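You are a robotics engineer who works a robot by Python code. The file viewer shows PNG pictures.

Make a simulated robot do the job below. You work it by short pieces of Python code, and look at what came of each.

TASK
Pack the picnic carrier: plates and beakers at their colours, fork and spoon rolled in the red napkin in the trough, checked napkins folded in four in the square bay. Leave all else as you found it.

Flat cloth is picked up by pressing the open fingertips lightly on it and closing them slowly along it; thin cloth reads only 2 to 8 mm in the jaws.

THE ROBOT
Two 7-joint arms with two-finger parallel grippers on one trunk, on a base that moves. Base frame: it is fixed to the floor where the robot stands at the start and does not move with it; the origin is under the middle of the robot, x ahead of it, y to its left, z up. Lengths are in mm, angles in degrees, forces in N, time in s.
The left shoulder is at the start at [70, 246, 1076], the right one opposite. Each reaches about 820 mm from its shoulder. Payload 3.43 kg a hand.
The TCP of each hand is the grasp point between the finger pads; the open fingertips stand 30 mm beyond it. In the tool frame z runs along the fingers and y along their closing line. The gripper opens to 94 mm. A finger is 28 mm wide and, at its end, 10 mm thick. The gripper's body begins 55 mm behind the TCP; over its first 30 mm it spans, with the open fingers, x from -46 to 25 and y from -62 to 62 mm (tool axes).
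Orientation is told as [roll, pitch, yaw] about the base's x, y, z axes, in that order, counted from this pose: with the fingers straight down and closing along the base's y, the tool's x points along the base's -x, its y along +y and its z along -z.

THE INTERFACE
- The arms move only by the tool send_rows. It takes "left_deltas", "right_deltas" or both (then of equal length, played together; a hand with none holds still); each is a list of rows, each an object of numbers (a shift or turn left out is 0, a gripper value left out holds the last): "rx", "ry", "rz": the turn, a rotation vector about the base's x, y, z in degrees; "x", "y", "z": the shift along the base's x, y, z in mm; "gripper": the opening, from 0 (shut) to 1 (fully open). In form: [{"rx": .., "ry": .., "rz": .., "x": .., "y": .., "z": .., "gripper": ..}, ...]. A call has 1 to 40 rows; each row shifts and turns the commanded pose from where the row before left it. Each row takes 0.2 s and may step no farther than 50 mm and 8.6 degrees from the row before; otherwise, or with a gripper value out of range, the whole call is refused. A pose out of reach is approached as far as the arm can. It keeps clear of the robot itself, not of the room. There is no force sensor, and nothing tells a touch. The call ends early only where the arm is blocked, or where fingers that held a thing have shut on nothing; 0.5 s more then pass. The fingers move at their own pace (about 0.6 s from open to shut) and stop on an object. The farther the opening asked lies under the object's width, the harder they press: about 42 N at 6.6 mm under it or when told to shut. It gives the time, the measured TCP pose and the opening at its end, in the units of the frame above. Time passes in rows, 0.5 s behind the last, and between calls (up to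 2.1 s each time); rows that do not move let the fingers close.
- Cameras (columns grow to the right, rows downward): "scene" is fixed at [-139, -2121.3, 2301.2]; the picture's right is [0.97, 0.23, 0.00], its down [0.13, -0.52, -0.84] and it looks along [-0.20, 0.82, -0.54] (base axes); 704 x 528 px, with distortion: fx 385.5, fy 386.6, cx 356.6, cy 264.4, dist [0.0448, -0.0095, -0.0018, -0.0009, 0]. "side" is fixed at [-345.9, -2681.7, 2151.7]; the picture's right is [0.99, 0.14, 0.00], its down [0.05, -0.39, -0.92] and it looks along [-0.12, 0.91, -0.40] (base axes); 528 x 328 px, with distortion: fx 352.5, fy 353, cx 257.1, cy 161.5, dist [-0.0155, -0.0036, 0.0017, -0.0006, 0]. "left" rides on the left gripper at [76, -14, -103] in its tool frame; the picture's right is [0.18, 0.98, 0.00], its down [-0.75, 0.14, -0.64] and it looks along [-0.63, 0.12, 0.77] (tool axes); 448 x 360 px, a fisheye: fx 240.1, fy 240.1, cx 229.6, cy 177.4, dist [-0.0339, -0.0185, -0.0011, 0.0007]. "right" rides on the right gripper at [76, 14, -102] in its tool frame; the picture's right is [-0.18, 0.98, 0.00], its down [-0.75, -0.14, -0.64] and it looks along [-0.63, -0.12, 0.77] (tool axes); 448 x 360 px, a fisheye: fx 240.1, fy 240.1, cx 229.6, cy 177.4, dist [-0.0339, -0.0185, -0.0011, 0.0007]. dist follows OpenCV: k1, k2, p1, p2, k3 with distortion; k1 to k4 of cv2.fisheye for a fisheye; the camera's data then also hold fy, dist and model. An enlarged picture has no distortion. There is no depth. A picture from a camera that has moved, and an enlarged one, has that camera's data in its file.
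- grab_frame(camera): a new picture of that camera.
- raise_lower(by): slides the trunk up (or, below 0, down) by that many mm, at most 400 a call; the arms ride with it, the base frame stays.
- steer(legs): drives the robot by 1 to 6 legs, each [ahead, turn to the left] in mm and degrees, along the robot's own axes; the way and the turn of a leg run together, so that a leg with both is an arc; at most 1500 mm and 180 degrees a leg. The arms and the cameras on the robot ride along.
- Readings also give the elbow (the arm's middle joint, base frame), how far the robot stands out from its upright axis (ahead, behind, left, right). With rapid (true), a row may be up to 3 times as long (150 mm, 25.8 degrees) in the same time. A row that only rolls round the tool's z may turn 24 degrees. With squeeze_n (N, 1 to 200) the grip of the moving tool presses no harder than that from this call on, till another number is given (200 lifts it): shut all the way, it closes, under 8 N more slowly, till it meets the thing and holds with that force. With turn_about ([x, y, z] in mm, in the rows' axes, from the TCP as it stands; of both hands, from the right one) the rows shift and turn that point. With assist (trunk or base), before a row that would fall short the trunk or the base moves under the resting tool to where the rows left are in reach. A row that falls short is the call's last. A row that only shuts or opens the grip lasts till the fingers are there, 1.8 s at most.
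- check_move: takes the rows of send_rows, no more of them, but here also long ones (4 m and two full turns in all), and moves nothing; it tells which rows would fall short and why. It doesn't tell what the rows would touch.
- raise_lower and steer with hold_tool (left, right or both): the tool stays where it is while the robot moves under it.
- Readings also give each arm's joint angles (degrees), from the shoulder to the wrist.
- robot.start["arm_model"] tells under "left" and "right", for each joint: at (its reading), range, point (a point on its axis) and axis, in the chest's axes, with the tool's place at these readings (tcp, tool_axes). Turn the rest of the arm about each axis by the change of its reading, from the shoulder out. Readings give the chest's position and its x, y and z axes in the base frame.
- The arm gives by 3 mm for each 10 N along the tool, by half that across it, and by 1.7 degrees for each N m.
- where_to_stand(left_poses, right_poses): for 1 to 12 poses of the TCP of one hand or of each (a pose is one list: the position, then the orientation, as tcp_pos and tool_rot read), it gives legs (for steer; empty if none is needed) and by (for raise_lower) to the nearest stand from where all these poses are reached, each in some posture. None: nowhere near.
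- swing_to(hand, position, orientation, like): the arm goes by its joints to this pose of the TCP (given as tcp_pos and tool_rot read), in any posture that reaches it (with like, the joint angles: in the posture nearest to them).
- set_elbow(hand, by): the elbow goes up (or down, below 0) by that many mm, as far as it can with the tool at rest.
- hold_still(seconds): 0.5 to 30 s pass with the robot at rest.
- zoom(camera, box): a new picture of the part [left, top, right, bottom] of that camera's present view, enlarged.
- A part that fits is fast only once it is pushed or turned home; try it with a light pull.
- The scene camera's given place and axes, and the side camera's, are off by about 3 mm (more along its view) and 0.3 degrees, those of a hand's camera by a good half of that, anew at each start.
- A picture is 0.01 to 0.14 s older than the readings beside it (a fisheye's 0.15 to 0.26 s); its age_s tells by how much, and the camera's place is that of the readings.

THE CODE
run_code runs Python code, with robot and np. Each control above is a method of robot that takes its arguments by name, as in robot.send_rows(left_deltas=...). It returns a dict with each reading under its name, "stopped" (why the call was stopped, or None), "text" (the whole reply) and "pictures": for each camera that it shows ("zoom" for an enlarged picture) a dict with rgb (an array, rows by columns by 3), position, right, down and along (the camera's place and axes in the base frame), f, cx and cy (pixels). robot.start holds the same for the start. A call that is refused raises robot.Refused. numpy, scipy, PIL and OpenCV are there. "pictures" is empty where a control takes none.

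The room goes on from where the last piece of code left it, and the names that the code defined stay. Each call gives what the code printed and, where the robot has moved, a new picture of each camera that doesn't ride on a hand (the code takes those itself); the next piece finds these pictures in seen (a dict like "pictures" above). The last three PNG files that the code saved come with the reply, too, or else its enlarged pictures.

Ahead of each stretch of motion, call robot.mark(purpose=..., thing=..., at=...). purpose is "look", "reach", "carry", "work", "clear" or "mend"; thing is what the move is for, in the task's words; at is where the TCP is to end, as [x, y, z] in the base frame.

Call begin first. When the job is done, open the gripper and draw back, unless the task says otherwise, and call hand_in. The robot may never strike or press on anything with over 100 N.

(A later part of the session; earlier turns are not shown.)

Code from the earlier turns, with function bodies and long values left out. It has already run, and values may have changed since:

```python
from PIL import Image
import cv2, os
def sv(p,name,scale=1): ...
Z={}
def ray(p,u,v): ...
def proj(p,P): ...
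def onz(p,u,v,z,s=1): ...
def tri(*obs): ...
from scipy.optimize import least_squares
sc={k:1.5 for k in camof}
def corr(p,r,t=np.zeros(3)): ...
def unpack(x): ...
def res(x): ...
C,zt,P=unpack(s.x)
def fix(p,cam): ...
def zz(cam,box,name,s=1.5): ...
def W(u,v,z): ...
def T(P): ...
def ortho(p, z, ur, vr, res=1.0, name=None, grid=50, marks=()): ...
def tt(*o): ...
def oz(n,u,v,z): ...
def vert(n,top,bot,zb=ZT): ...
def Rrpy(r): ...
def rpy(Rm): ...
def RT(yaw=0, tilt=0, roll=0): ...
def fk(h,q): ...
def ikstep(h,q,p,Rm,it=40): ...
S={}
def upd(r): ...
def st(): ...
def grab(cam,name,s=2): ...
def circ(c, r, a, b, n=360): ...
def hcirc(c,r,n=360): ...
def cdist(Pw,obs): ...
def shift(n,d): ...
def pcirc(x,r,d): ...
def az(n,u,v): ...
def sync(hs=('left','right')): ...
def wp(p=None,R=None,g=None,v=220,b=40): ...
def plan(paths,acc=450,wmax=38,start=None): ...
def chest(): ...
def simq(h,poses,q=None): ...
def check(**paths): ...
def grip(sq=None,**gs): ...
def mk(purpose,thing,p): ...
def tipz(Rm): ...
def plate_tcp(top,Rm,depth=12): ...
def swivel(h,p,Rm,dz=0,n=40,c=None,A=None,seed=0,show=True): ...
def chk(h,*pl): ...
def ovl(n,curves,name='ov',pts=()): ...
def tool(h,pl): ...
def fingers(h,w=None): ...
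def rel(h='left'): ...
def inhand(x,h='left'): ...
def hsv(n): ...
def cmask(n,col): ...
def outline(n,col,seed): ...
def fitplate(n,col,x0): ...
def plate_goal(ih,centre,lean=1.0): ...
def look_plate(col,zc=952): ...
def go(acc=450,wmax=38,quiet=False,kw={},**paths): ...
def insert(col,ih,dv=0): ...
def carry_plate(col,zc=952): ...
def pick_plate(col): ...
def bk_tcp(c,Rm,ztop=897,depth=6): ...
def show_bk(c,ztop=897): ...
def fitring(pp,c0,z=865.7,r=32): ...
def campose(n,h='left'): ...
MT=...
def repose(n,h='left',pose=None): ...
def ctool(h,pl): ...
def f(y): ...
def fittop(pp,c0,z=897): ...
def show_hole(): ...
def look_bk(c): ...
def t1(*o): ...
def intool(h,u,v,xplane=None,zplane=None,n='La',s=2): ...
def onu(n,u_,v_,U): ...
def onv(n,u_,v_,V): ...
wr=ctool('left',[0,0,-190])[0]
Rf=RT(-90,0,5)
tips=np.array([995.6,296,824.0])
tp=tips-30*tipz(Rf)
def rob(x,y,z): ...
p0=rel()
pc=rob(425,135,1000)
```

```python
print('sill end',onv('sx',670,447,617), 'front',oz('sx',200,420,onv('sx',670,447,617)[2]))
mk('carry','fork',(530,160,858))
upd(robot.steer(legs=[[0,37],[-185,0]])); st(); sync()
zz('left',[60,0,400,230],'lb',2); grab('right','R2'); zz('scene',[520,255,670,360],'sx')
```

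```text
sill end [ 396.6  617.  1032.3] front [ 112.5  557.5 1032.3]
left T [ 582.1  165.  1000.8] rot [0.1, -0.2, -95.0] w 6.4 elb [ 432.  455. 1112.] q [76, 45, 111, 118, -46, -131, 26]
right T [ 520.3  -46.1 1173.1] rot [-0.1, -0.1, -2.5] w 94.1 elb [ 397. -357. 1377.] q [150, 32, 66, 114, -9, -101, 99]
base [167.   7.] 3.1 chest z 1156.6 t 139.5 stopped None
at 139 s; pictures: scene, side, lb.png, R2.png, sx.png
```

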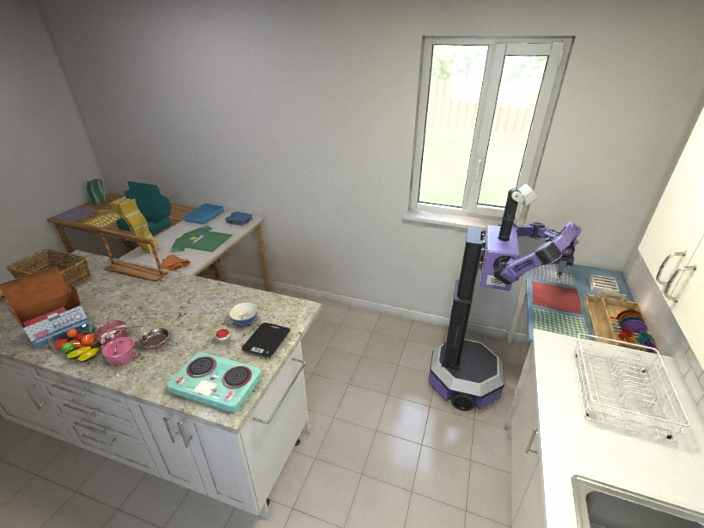

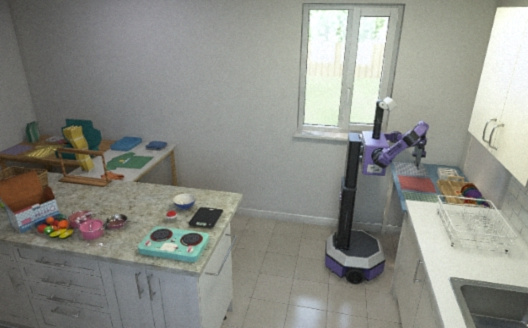

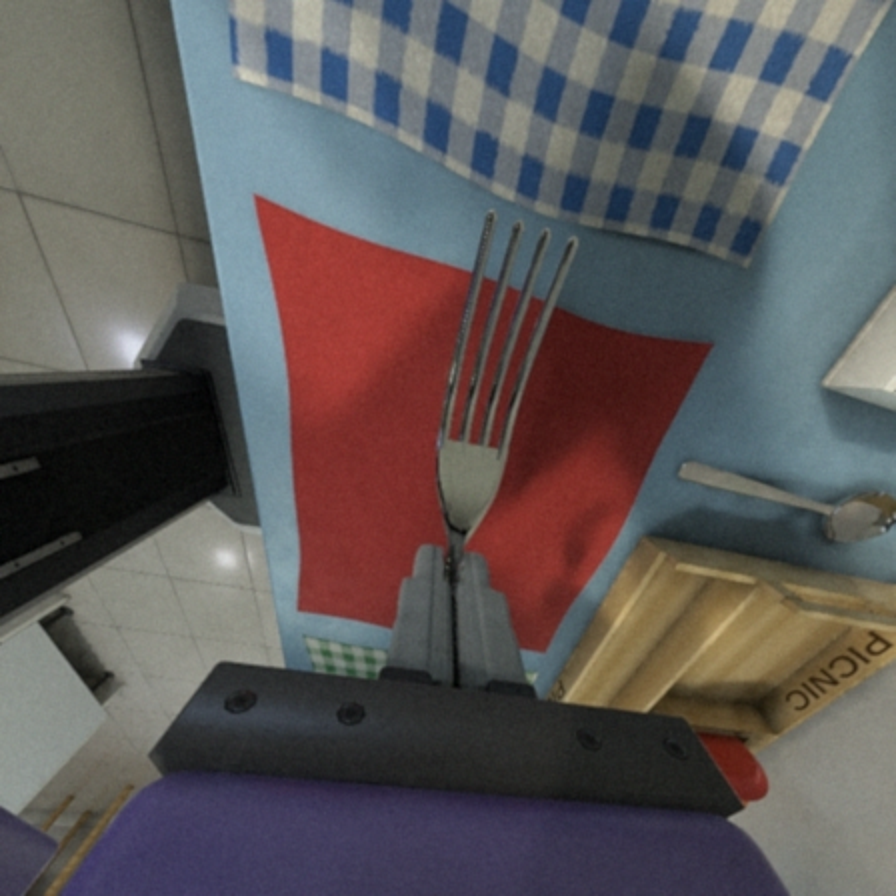

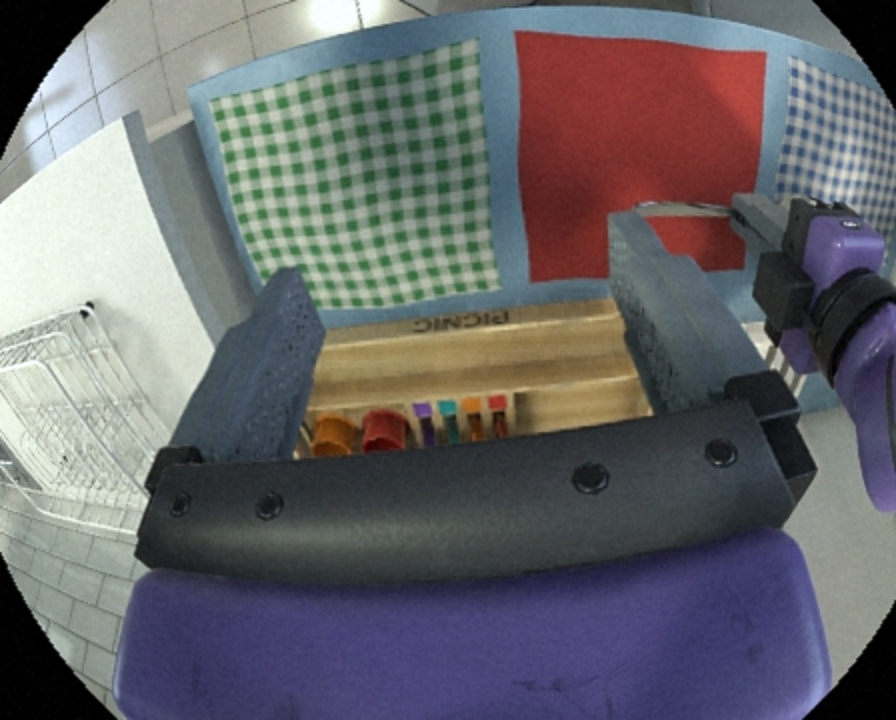

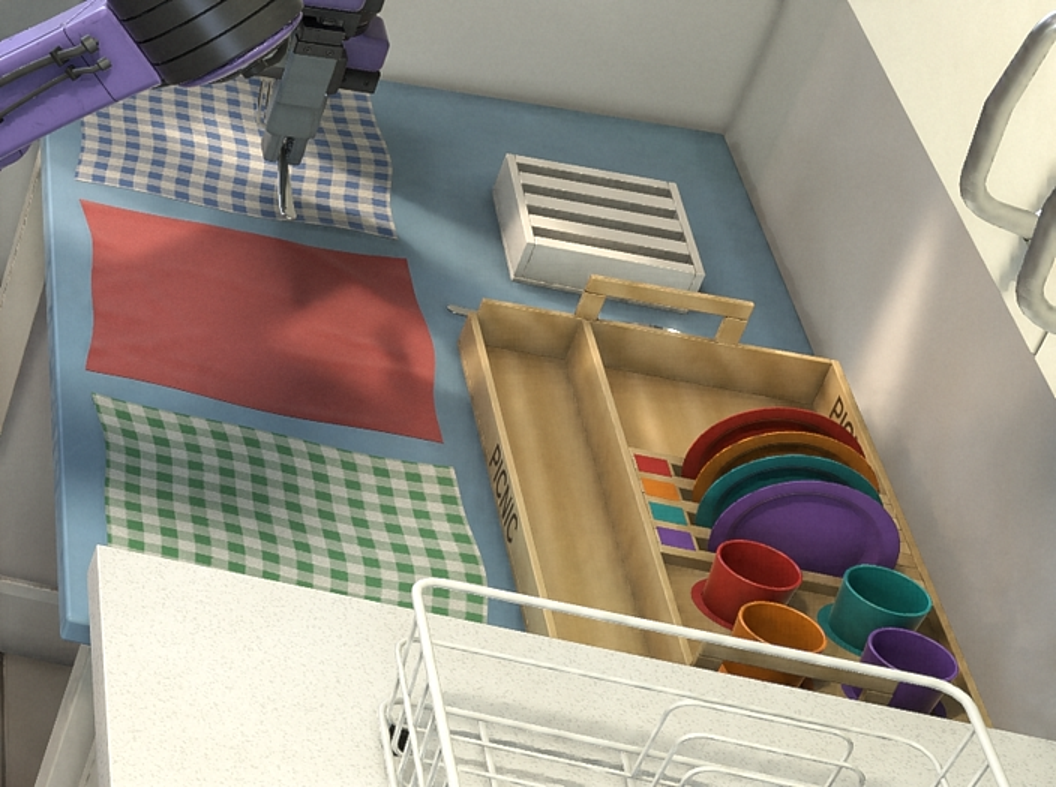

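```python
for k,pp in dict(rNL=(254,194),rFL=(713,344),rNR=(298,610),bNR=(234,78),bFR=(748,267)).items(): print(k,oz('lb',*pp,823.5)-T(P[k]))
for k,pp in dict(rNR=(515,30),rNL=(767,52),rFR=(530,283),gNL=(479,37),gFL=(501,289)).items(): print('R',k,oz('R2',*pp,823.5)-T(P[k]))
print('handle end',t1(('R2',636,205),('sx',288,218)))
for U in (580,583,586): print(U,onu('R2',636,205,U),onu('R2',730,212,U))
print('tines',oz('lb',491,211,988),oz('lb',574,238,988),'root',oz('lb',470,444,971))
print('spoon',oz('lb',680,470,824),oz('lb',828,510,835))
```

```text
rNL [-0.07  3.99 -0.84]
rFL [ 1.43  2.68 -0.84]
rNR [ 0.6   3.21 -0.84]
bNR [-0.28  1.75 -0.84]
bFR [ 2.53  4.48 -0.84]
R rNR [-4.1  -0.39 -0.84]
R rNL [-3.07  1.29 -0.84]
R rFR [-1.72 -1.   -0.84]
R gNL [-3.62 -1.65 -0.84]
R gFL [-1.4  -2.15 -0.84]
handle end (array([579.3,  73.4, 969.2]), [1.8, 1.8])
580 [580.   75.3 963. ] [580.  148.5 978.2]
583 [583.   77.7 956.2] [583.  152.5 971.7]
586 [586.   80.1 949.3] [586.  156.6 965.2]
tines [572.5 268.4 988. ] [591.9 268.4 988. ] root [580.5 221.6 971. ]
spoon [758.7 212.5 824. ] [886.6 210.7 835. ]
at 139 s; pictures: none, as the robot has not moved
```

```python
Rf=RT(-89,0,3); tp=np.array([522,143,855.5])
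mk('carry','fork',tp)
go(left=[wp(tp+[0,0,40],Rf,b=20),wp(tp,v=60)])
mk('clear','fork',tp+[0,0,40]); grip(left=16)
Rs=RT(-181,-10,0); tips=np.array([848,210.5,825]); ts=tips-30*tipz(Rs)
path=[wp(tp+[0,0,50],v=120,b=20),wp((700,205,935),RT(-145,-5),22,b=50),wp(ts+[-5,0,62],Rs,b=20),wp(ts+[0,0,42],v=80)]
check(left=path+[wp(ts)])
mk('reach','spoon',ts)
go(left=path)
zz('left',[130,20,330,220],'lb',2); repose('lb'); zz('scene',[525,270,640,335],'sx')
```

```text
left at [523.9 142.9 855. ] err [ 1.9 -0.1 -0.5] w 6.4 elb [ 392.  455. 1027.] q [52, 46, 106, 127, -82, -116, 23] cz 1157.2
left width 15.4 at [524.  142.9 854.8] None
left rows 19 qmin [  53.   12.  106.   45. -103. -131. -130.] qmax [  67.   47.  129.  130.  -67. -100.   27.] err 0.2 elbow v 308.0 458.0 z 1031.0
every row is in reach
left at [844.2 210.8 896. ] err [ 1.4  0.3 -0.5] w 21.4 elb [ 494.  320. 1072.] q [70, 15, 121, 48, -93, -104, -125] cz 1156.1
at 146 s; pictures: scene, side, lb.png, sx.png
```

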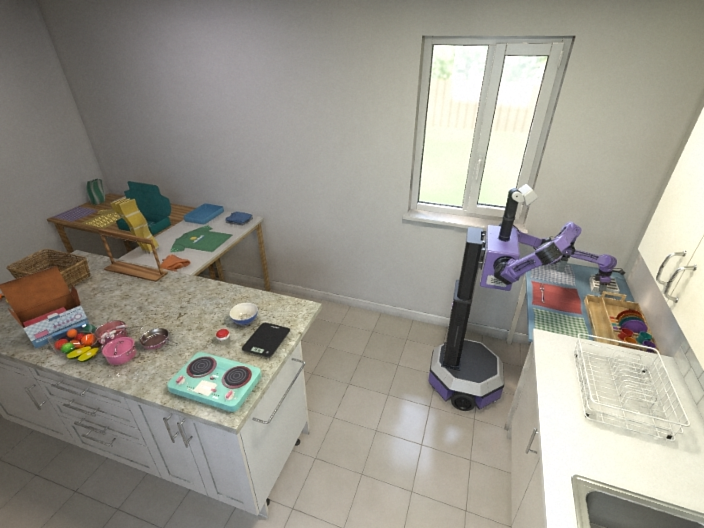

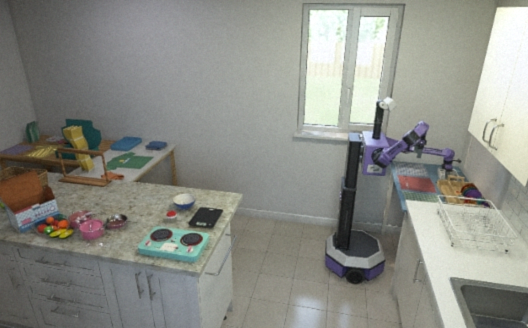

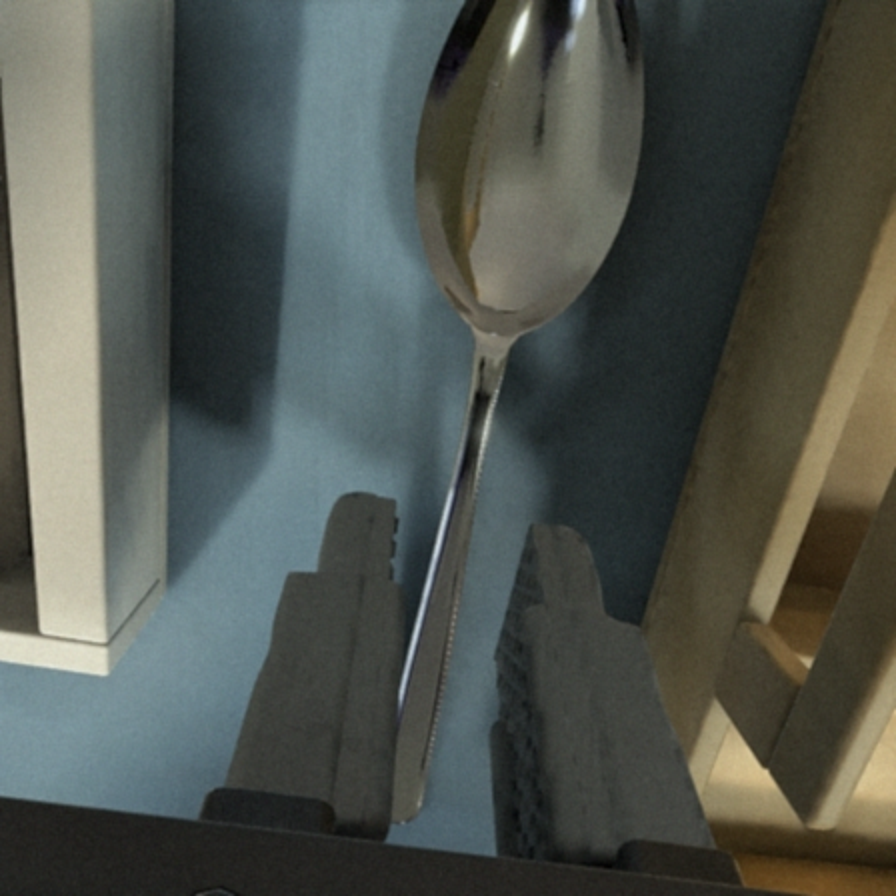

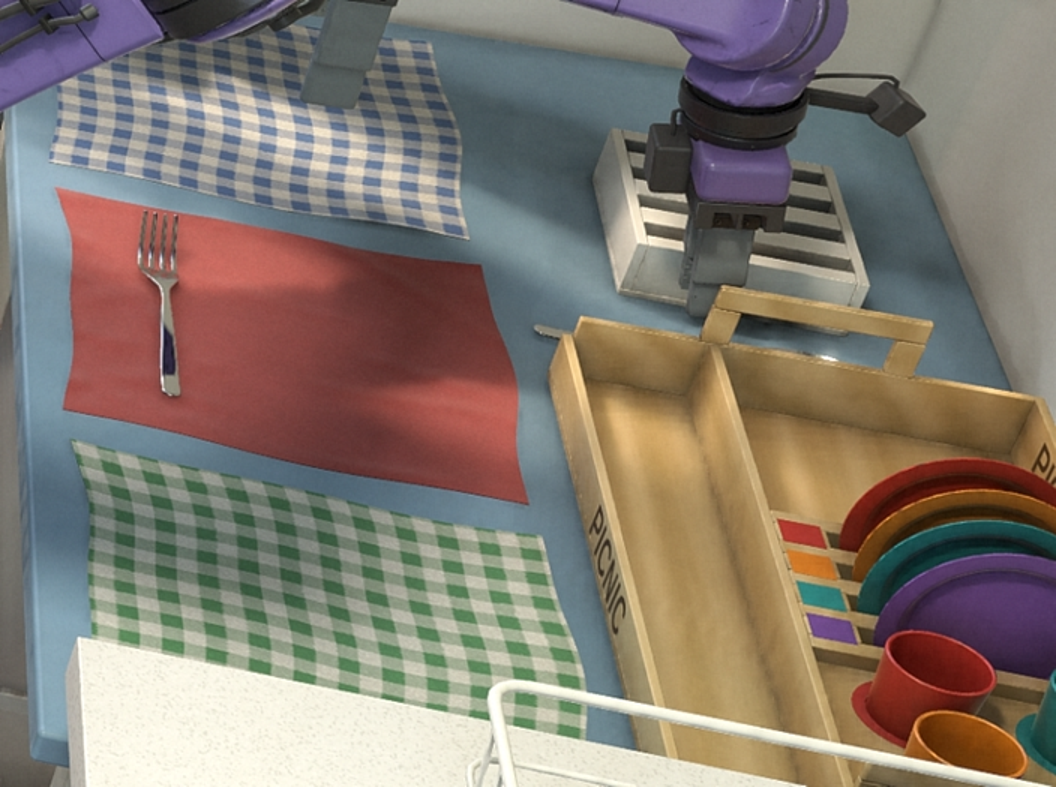

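```python
print('neck',oz('lb',492,345,834),'mid',oz('lb',457,520,831),'end',oz('lb',403,820,824),'bowl',oz('lb',415,170,833),oz('lb',645,110,833))
print('carrier foot',oz('lb',825,5,822),oz('lb',645,625,822),'handle',oz('lb',835,825,916))
print('fork',oz('sx',171,394,825),oz('sx',161,212,841),oz('sx',165,285,833))
```

```text
neck [886.1 206.9 834. ] mid [849.5 207.5 831. ] end [759.9 207.4 824. ] bowl [912.1 226.2 833. ] [927.7 187.2 833. ]
carrier foot [949.6 157.1 822. ] [827.9 154.9 822. ] handle [836.5 151.8 916. ]
fork [522.9  53.  825. ] [521.6 247.9 841. ] [522.5 169.  833. ]
at 146 s; pictures: none, as the robot has not moved
```

```python
Rs=RT(-180,-9,3); tips=np.array([852,207.0,824.8]); ts=tips-30*tipz(Rs)
mk('reach','spoon',ts)
go(left=[wp(ts+[0,0,20],Rs,v=80,b=8),wp(ts,v=50)])
grip(sq=20,left=0)
zz('left',[130,20,330,220],'lb',2)
```

```text
left at [848.7 207.9 853.6] err [ 1.4 -0.7 -0.8] w 21.4 elb [ 496.  306. 1065.] q [69, 12, 119, 40, -94, -95, -132] cz 1156.1
left width 6.7 at [849.  207.8 853.8] None
at 149 s; pictures: scene, side, lb.png
```

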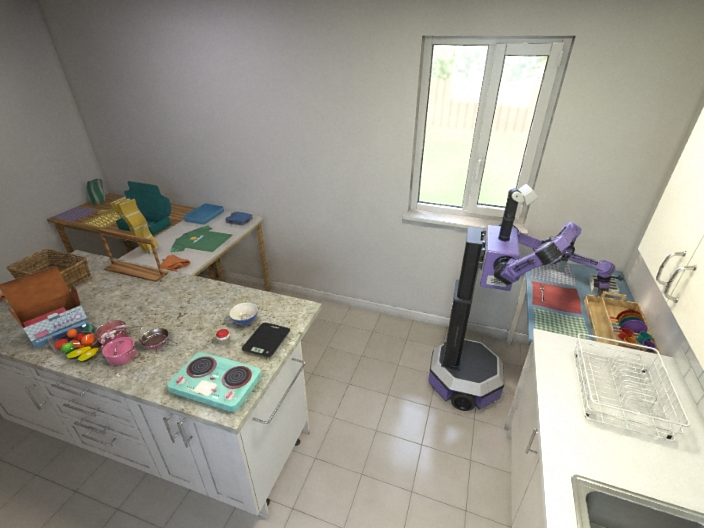

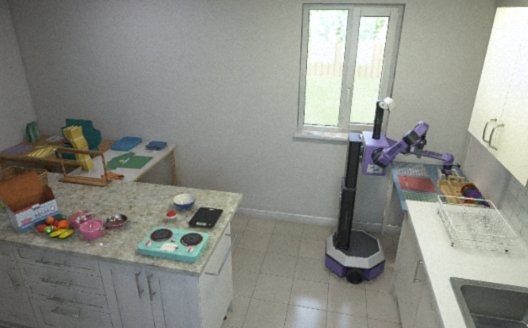

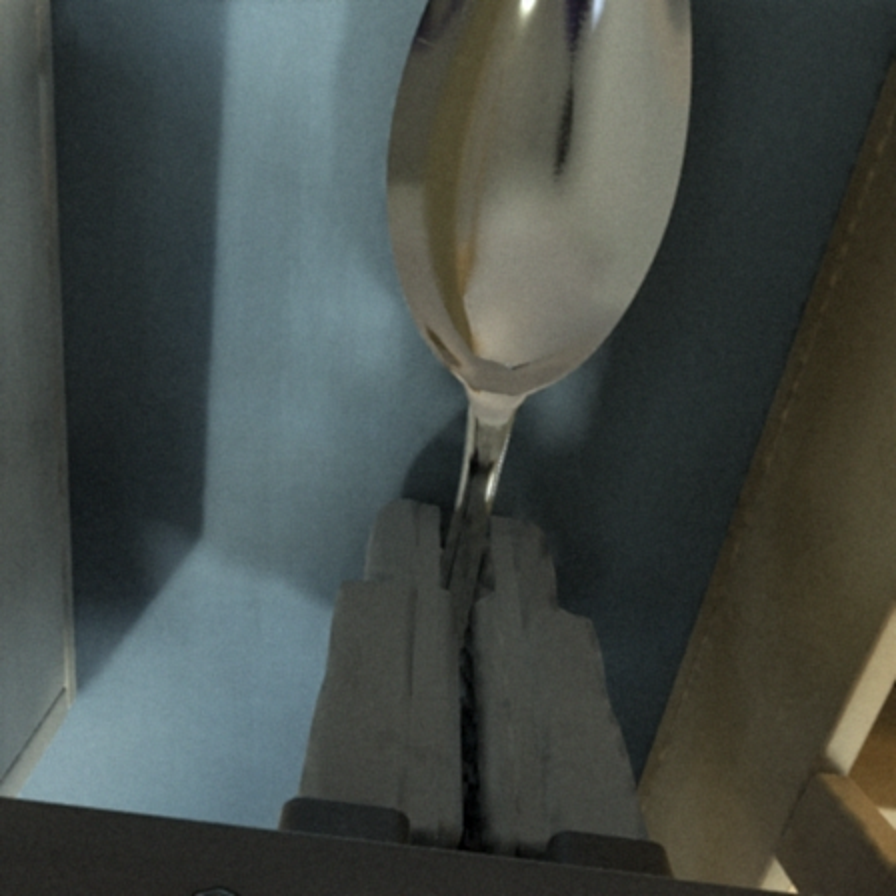

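```python
Rs2=RT(-90,-9,0); tips=np.array([525,141,835.5]); ts2=tips-30*tipz(Rs2); p0=rel()
mk('carry','spoon',ts2)
go(left=[wp(p0+[0,3,70],v=110,b=20),wp((700,200,940),RT(-140,-9,0),b=60),wp(ts2+[0,0,55],Rs2,b=20),wp(ts2+[0,0,18],v=70)])
zz('left',[130,0,330,220],'lb',2); repose('lb'); zz('scene',[525,270,585,320],'sx'); grab('right','R2')
```

```text
left at [526.3 136.3 882.4] err [ 1.3  0.  -0.7] w 6.7 elb [ 446.  433. 1090.] q [74, 40, 90, 124, -67, -119, 32] cz 1157.0
at 153 s; pictures: scene, side, lb.png, sx.png, R2.png
```

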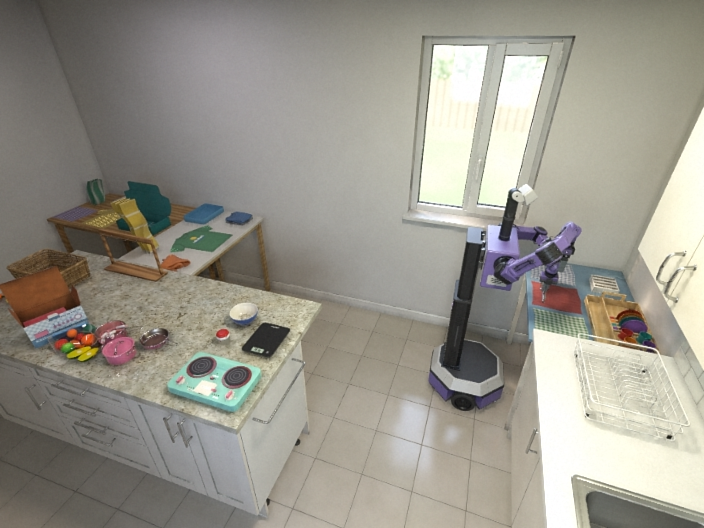

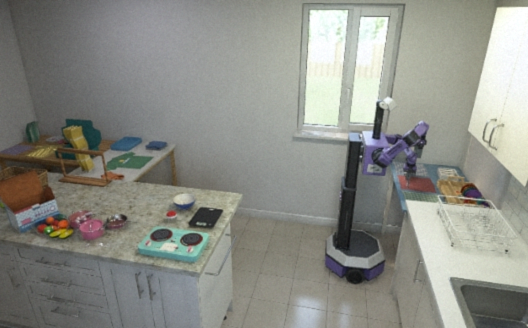

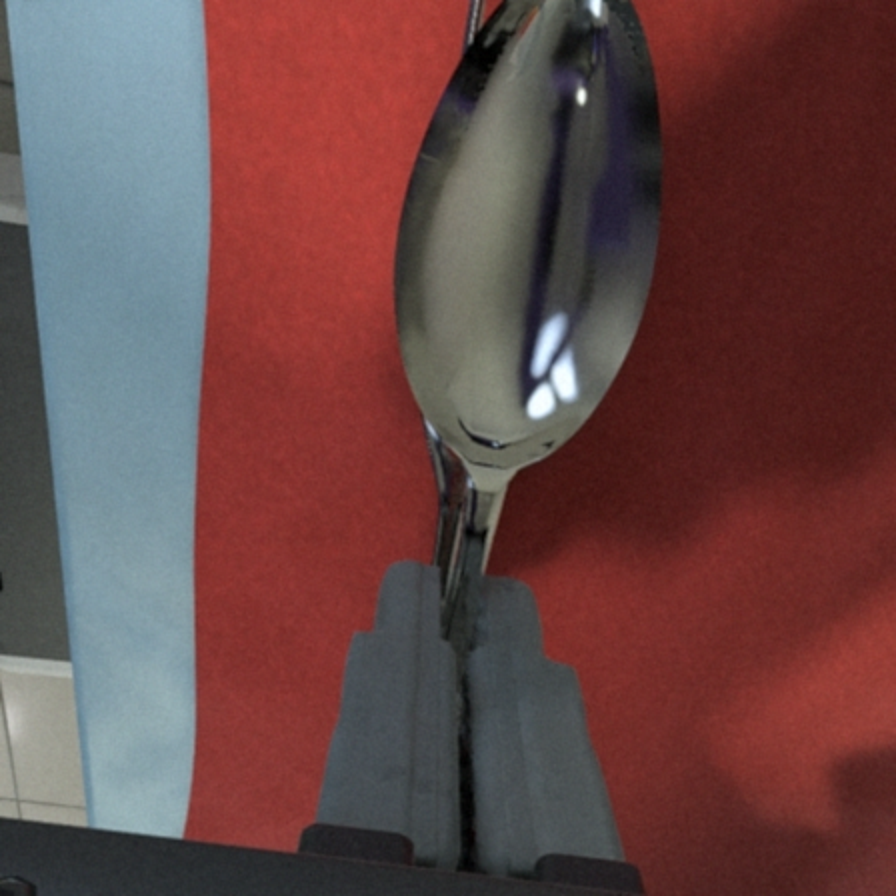

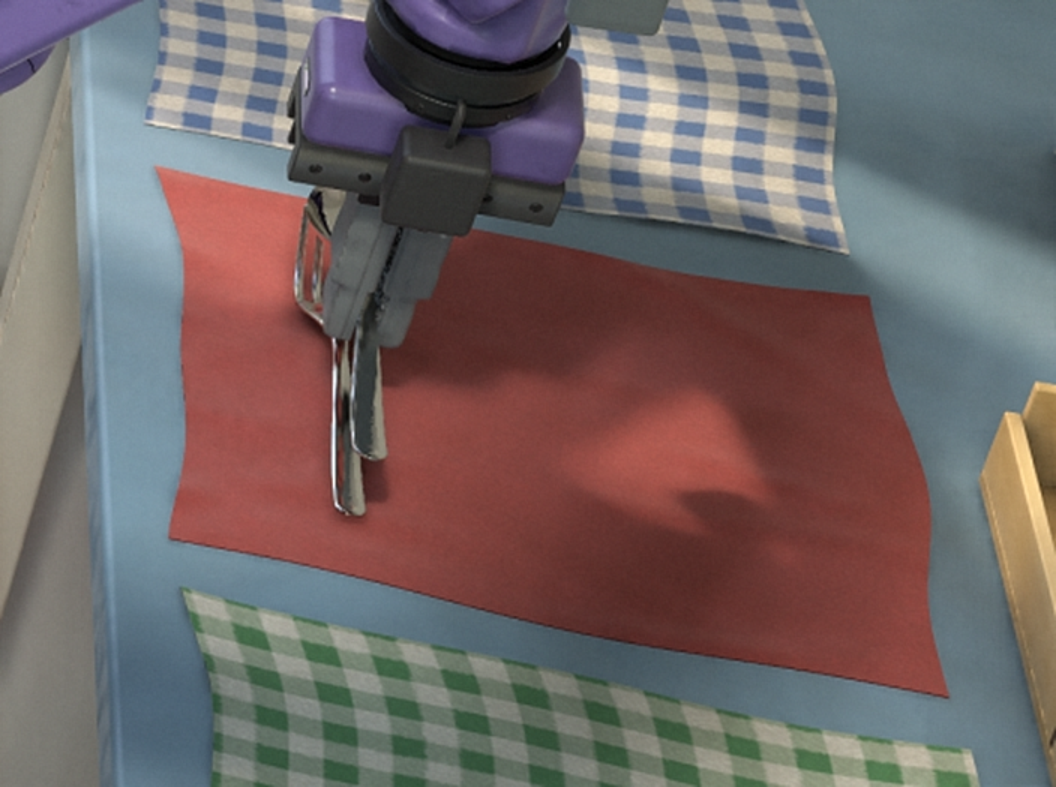

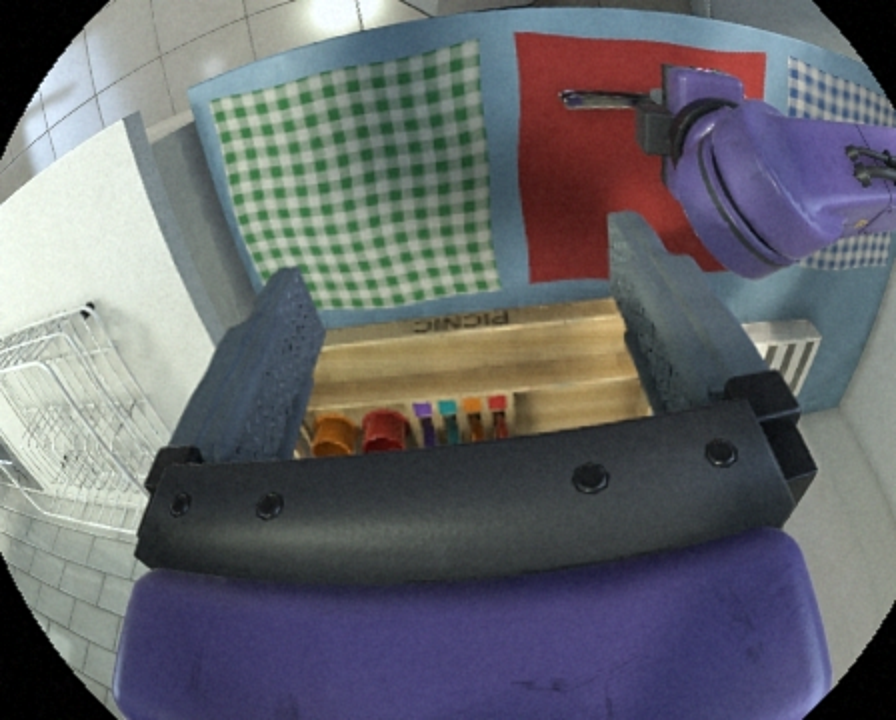

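```python
go(left=[wp(ts2+[-1,0,-1],v=40)])
mk('clear','spoon',ts2+[0,0,50]); grip(left=22)
zz('left',[100,0,260,200],'lb',2); repose('lb'); zz('scene',[528,275,573,315],'sx')
def edge_profile(n,z=822,ur=(440,490),vr=(60,280),res=.25):
    im=ortho(Z[n],z,ur,vr,res,None,0).astype(float); m=im[...,0]-im[...,2]
    us=np.arange(ur[1],ur[0],-res); vs=np.arange(vr[1],vr[0],-res); out=[]
    for j in range(m.shape[1]):
        c=m[:,j]; a,b=np.median(c[:20]),np.median(c[-20:]); out.append(ur[1]-res*np.clip((c-b)/(a-b+1e-6),0,1).round(1).sum() if a-b>60 else np.nan)
    return vs,np.array(out)
vs,e=edge_profile('lb',ur=(448,478),vr=(90,270))
from scipy.ndimage import gaussian_filter1d as gf
im=np.full((500,900,3),255,np.uint8)
ok=np.isfinite(e); d=gf(e[ok],6,order=1)/-.25
for v_,x_,y_ in zip(vs[ok],e[ok],d):
    cv2.circle(im,(int((v_-90)*5),int(250-(x_-460)*20)),1,(255,0,0),-1); cv2.circle(im,(int((v_-90)*5),int(250-y_*900)),1,(0,0,255),-1)
Image.fromarray(im).save('plot.png')
```

```text
left at [525.6 136.2 863.6] err [ 1.6 -0.1 -0.5] w 6.7 elb [ 444.  432. 1081.] q [72, 40, 88, 123, -71, -117, 30] cz 1157.0
left width 21.8 at [524.7 136.  863.3] None
at 155 s; pictures: scene, side, lb.png, sx.png, plot.png
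```

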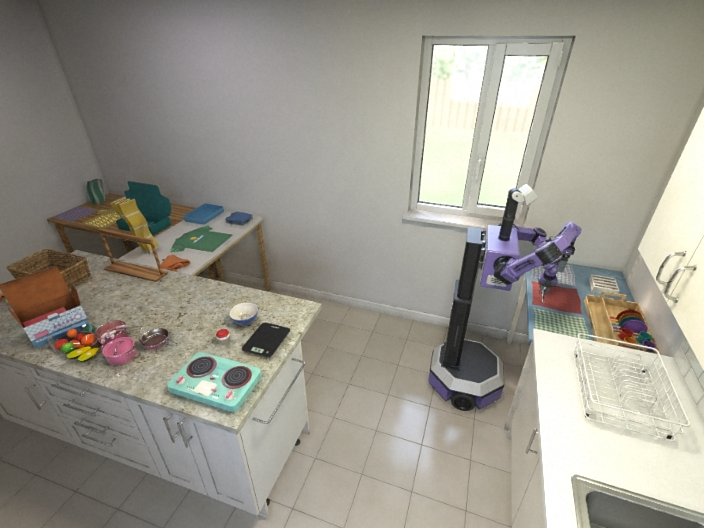

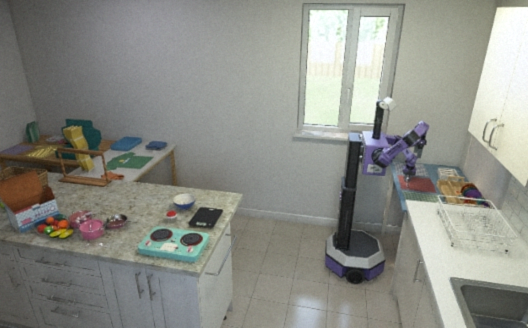

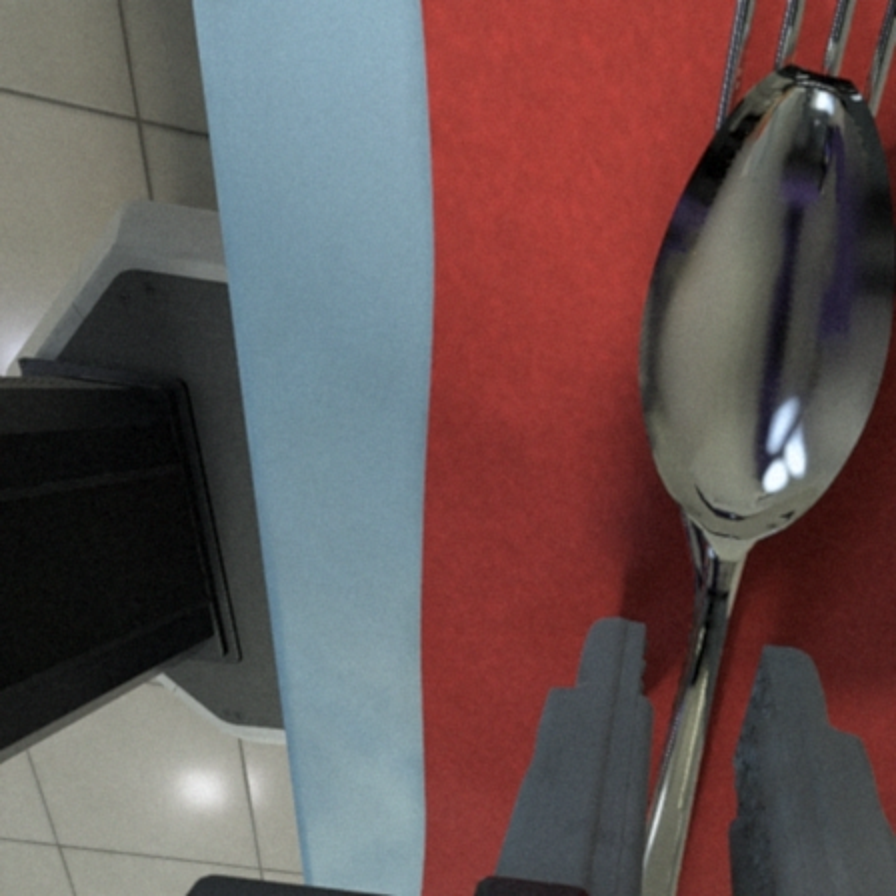

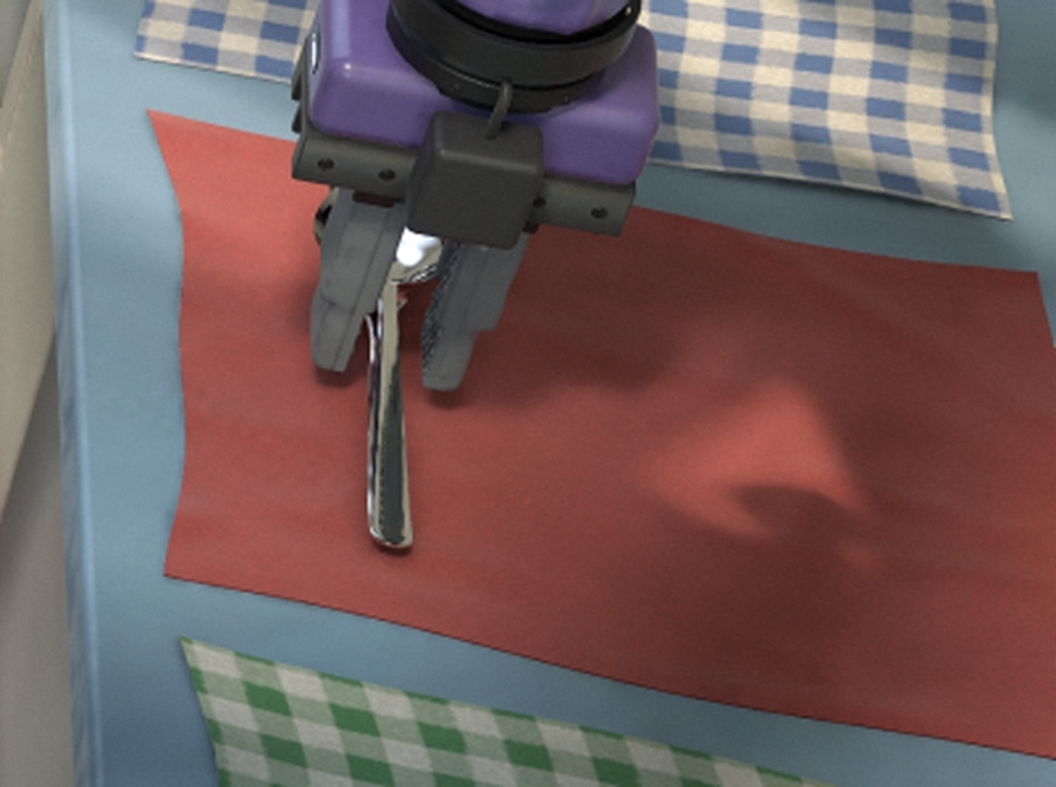

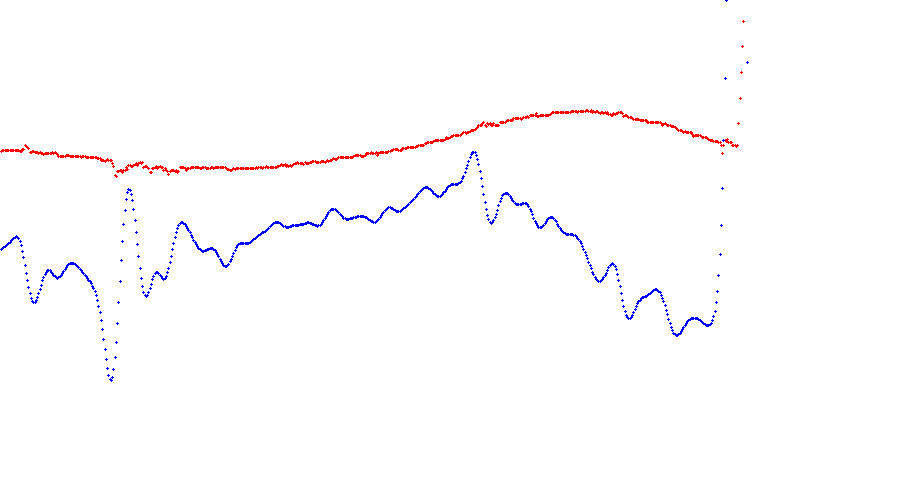

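```python
def at(ref,Rm,off=(0,0,30)):
    "TCP (table frame) that puts tool point off at ref"
    return np.array(ref,float)-T(Rm@np.array(off,float))
sync(['right']); pl=rel('left'); pr=rel('right')
R_=RT(0,0)
PL_=[wp(pl+[0,0,45],v=120,b=20),wp((500,215,915),RT(-45,-3),40,b=30),wp((465,243,895),R_,b=10),wp((465,243,875),v=80)]
PR_=[wp(pr+[-5,5,-45],b=20),wp((490,10,975),RT(0,0),40,b=30),wp((465,50,900),R_,b=10),wp((465,50,875))]
check(left=PL_,right=PR_)
mk('reach','red napkin, near edge',(465,243,851))
go(left=PL_,right=PR_)
zz('left',[110,20,350,230],'lb',2); repose('lb'); zz('right',[110,20,350,230],'rb',2); repose('rb','right'); st()
```

```text
left rows 17 qmin [  73.   40.   85.  124.  -79. -120.   31.] qmax [ 79.  75.  91. 144. -62. -98.  97.] err 0.2 elbow v 432.0 534.0 z 1086.0
right rows 17 qmin [123.  -2.  53. 116. -58. -99.  99.] qmax [150.  32.  65. 125. -10. -51. 118.] err 0.1 elbow v -357.0 -187.0 z 1301.0
every row is in reach
left at [466.5 242.6 874.3] err [ 1.5 -0.4 -0.7] w 40.6 elb [ 309.  534. 1124.] q [74, 75, 85, 143, -79, -97, 96] cz 1156.2
right at [465.3  50.2 874.6] err [ 0.3  0.2 -0.4] w 40.3 elb [ 499. -187. 1300.] q [123, -2, 53, 119, -58, -51, 118] cz 1156.2
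left T [466.5 242.6 874.3] rot [-0.2, 0.0, -5.9] w 40.6 elb [ 309.  534. 1124.] q [74, 75, 85, 143, -79, -97, 96]
right T [465.3  50.2 874.6] rot [-0.2, 0.0, -5.4] w 40.3 elb [ 499. -187. 1300.] q [123, -2, 53, 119, -58, -51, 118]
base [167.   7.] 3.1 chest z 1156.2 t 158.7 stopped None
at 159 s; pictures: scene, side, lb.png, rb.png
```

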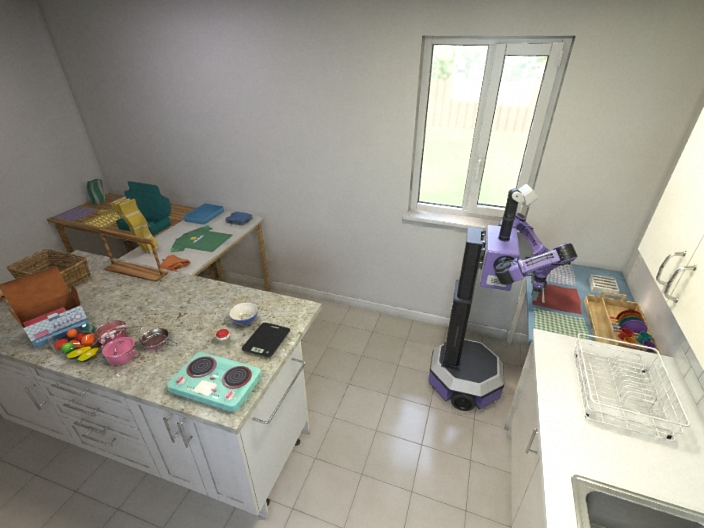

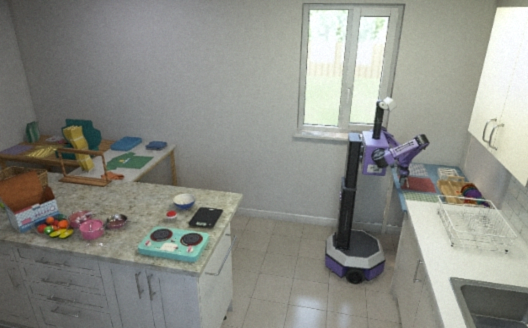

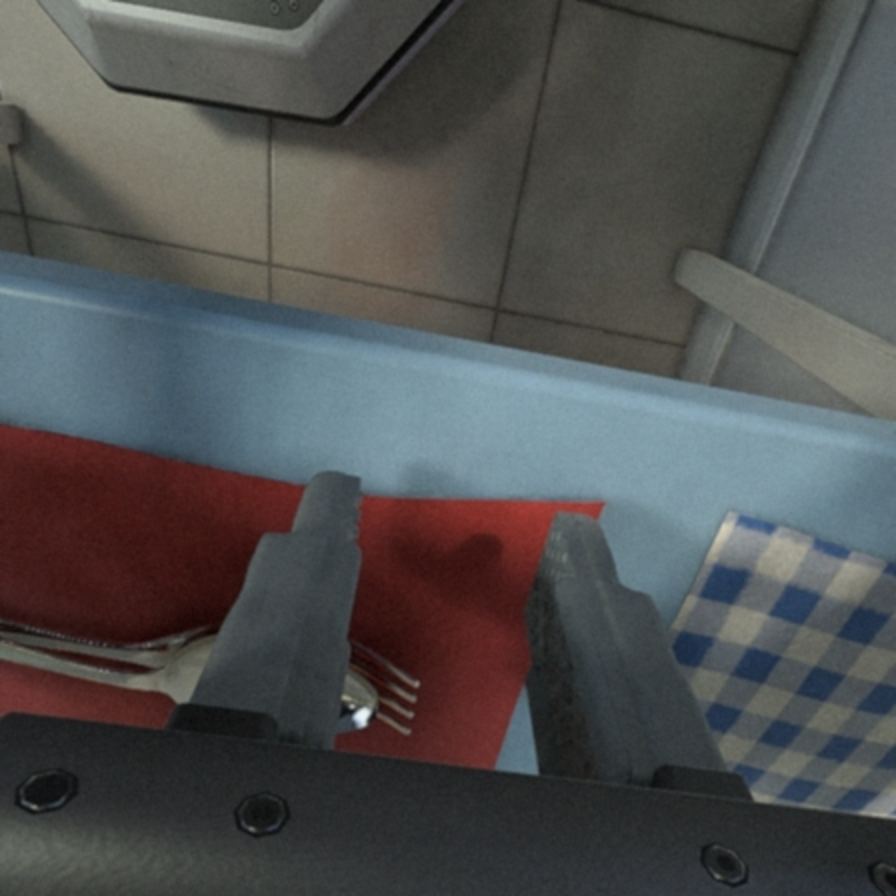

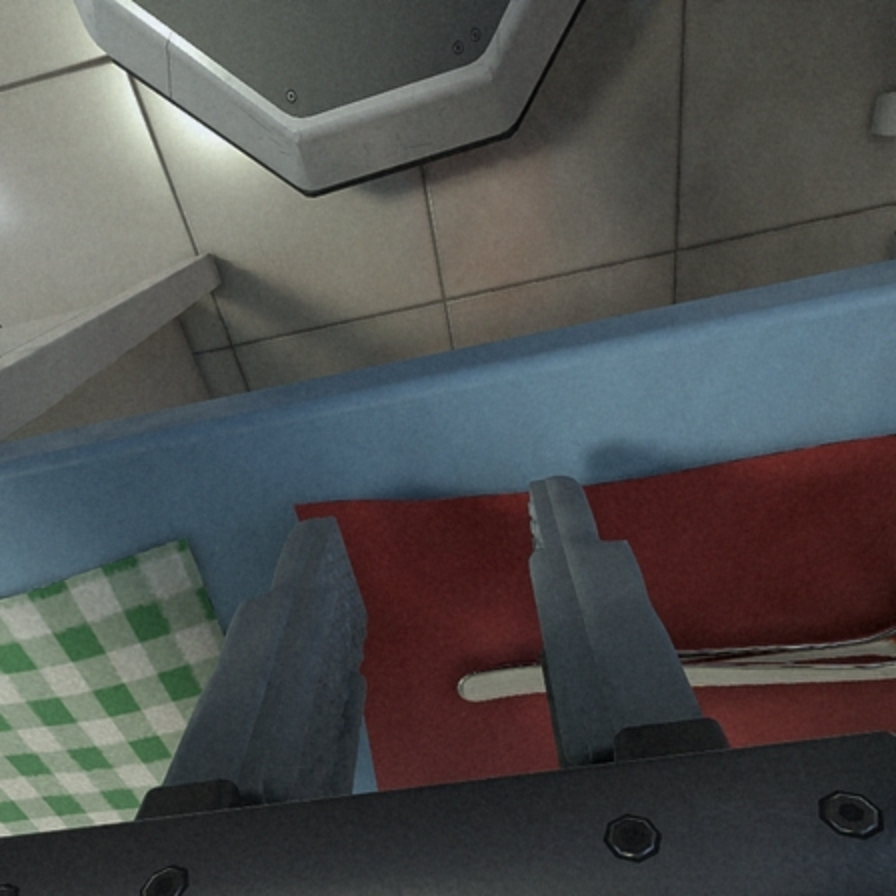

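```python
print(S['stands out'])
mk('reach','red napkin, near edge',(465,243,851))
r=upd(robot.set_elbow(hand='left',by=130)); st(); print(S['stands out'], r['text'][-300:])
def f(y):
    MT['right']['p']=np.array([76+y[0],14+y[1],-102]); repose('rb','right')
    uv=(proj(Z['rb'],ctool('right',[[14,-20.15-y[2],30],[14,20.15+y[2],30]]))+.5)*2-.5
    return (uv-[[335,517],[529,482]]).ravel()
s=least_squares(f,[0,0,0]); print(s.x,s.fun); f(s.x)
print('R',[oz('rb',*q,822) for q in[(294,504),(430,500),(600,484),(800,447)]],oz('rb',458,688,827))
print('L',[oz('lb',*q,822) for q in[(606,502),(450,500),(360,494),(200,465)]],oz('lb',418,684,841),oz('lb',410,733,841))
```

```text
[390.0, 270.0, 580.0, 310.0]
left T [466.3 242.4 874. ] rot [-0.2, -0.1, -5.9] w 40.6 elb [ 353.  502. 1246.] q [131, 58, 27, 142, -80, -68, 91]
right T [465.   50.4 874.6] rot [-0.1, 0.0, -5.4] w 40.3 elb [ 499. -186. 1301.] q [124, -2, 53, 119, -58, -51, 118]
base [167.   7.] 3.1 chest z 1157.1 t 160.7 stopped None
[390.0, 270.0, 560.0, 310.0] 0.7, 118.0]
right_elbow: [478.0, -235.0, 1301.0]
trunk travel left (down, up): [-737.0, 103.0]
robot x, y, heading: [166.5, -10.1, -2.6]
stands out: [390.0, 270.0, 560.0, 310.0]
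chest position: [167.3, -9.4, 1157.1]
chest axes: [[0.999, -0.0443, 0.0], [0.0443, 0.999, -0.0004], [0.0001, 0.0004, 1.0]]
[0.02 1.15 1.7 ] [-0.11 -0.62  0.1   0.6 ]
R [array([456.5,  12.3, 822. ]), array([461.9,  47.3, 822. ]), array([465.5,  90.7, 822. ]), array([464.8, 139.2, 822. ])] [523.4  43.8 827. ]
L [array([456.6, 283.5, 822. ]), array([463.5, 243.4, 822. ]), array([466.2, 220.1, 822. ]), array([465.8, 179.8, 822. ])] [511.7 243.2 841. ] [532.  243.9 841. ]
at 161 s; pictures: scene, side
```

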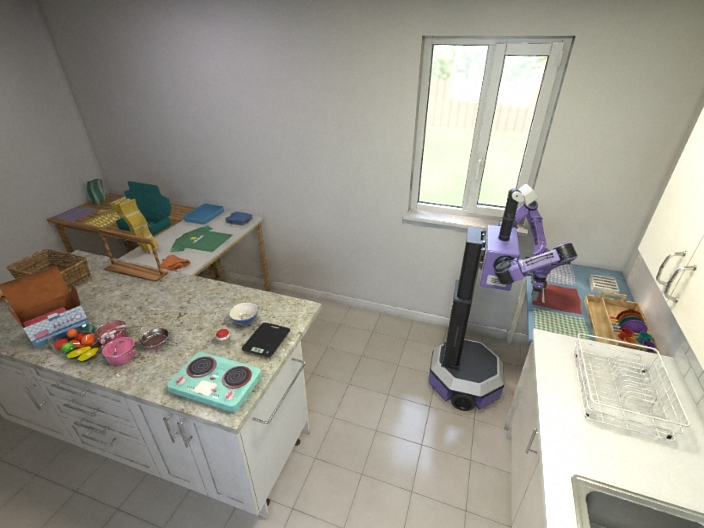

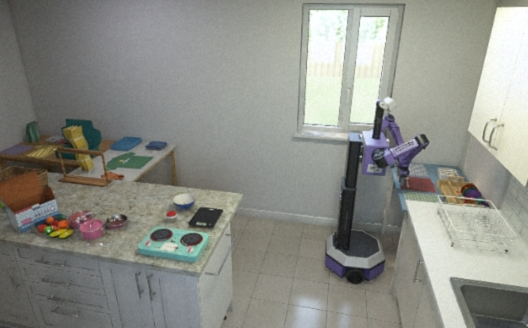

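```python
go(left=[wp((467,243,858),v=60,b=3),wp((467,243,850),v=20)],right=[wp((467,50,858)),wp((467,50,850))])
zz('left',[160,70,320,230],'lb',2); zz('right',[140,70,300,230],'rb',2)
```

```text
left at [468.2 241.6 851.1] err [ 1.2 -1.4  1.1] w 40.0 elb [ 369.  495. 1238.] q [126, 55, 28, 140, -85, -64, 92] cz 1156.2
right at [467.   49.9 851.2] err [ 0.  -0.1  1.2] w 40.3 elb [ 505. -176. 1286.] q [120, -4, 50, 118, -62, -49, 119] cz 1156.2
at 163 s; pictures: scene, side, lb.png, rb.png
```

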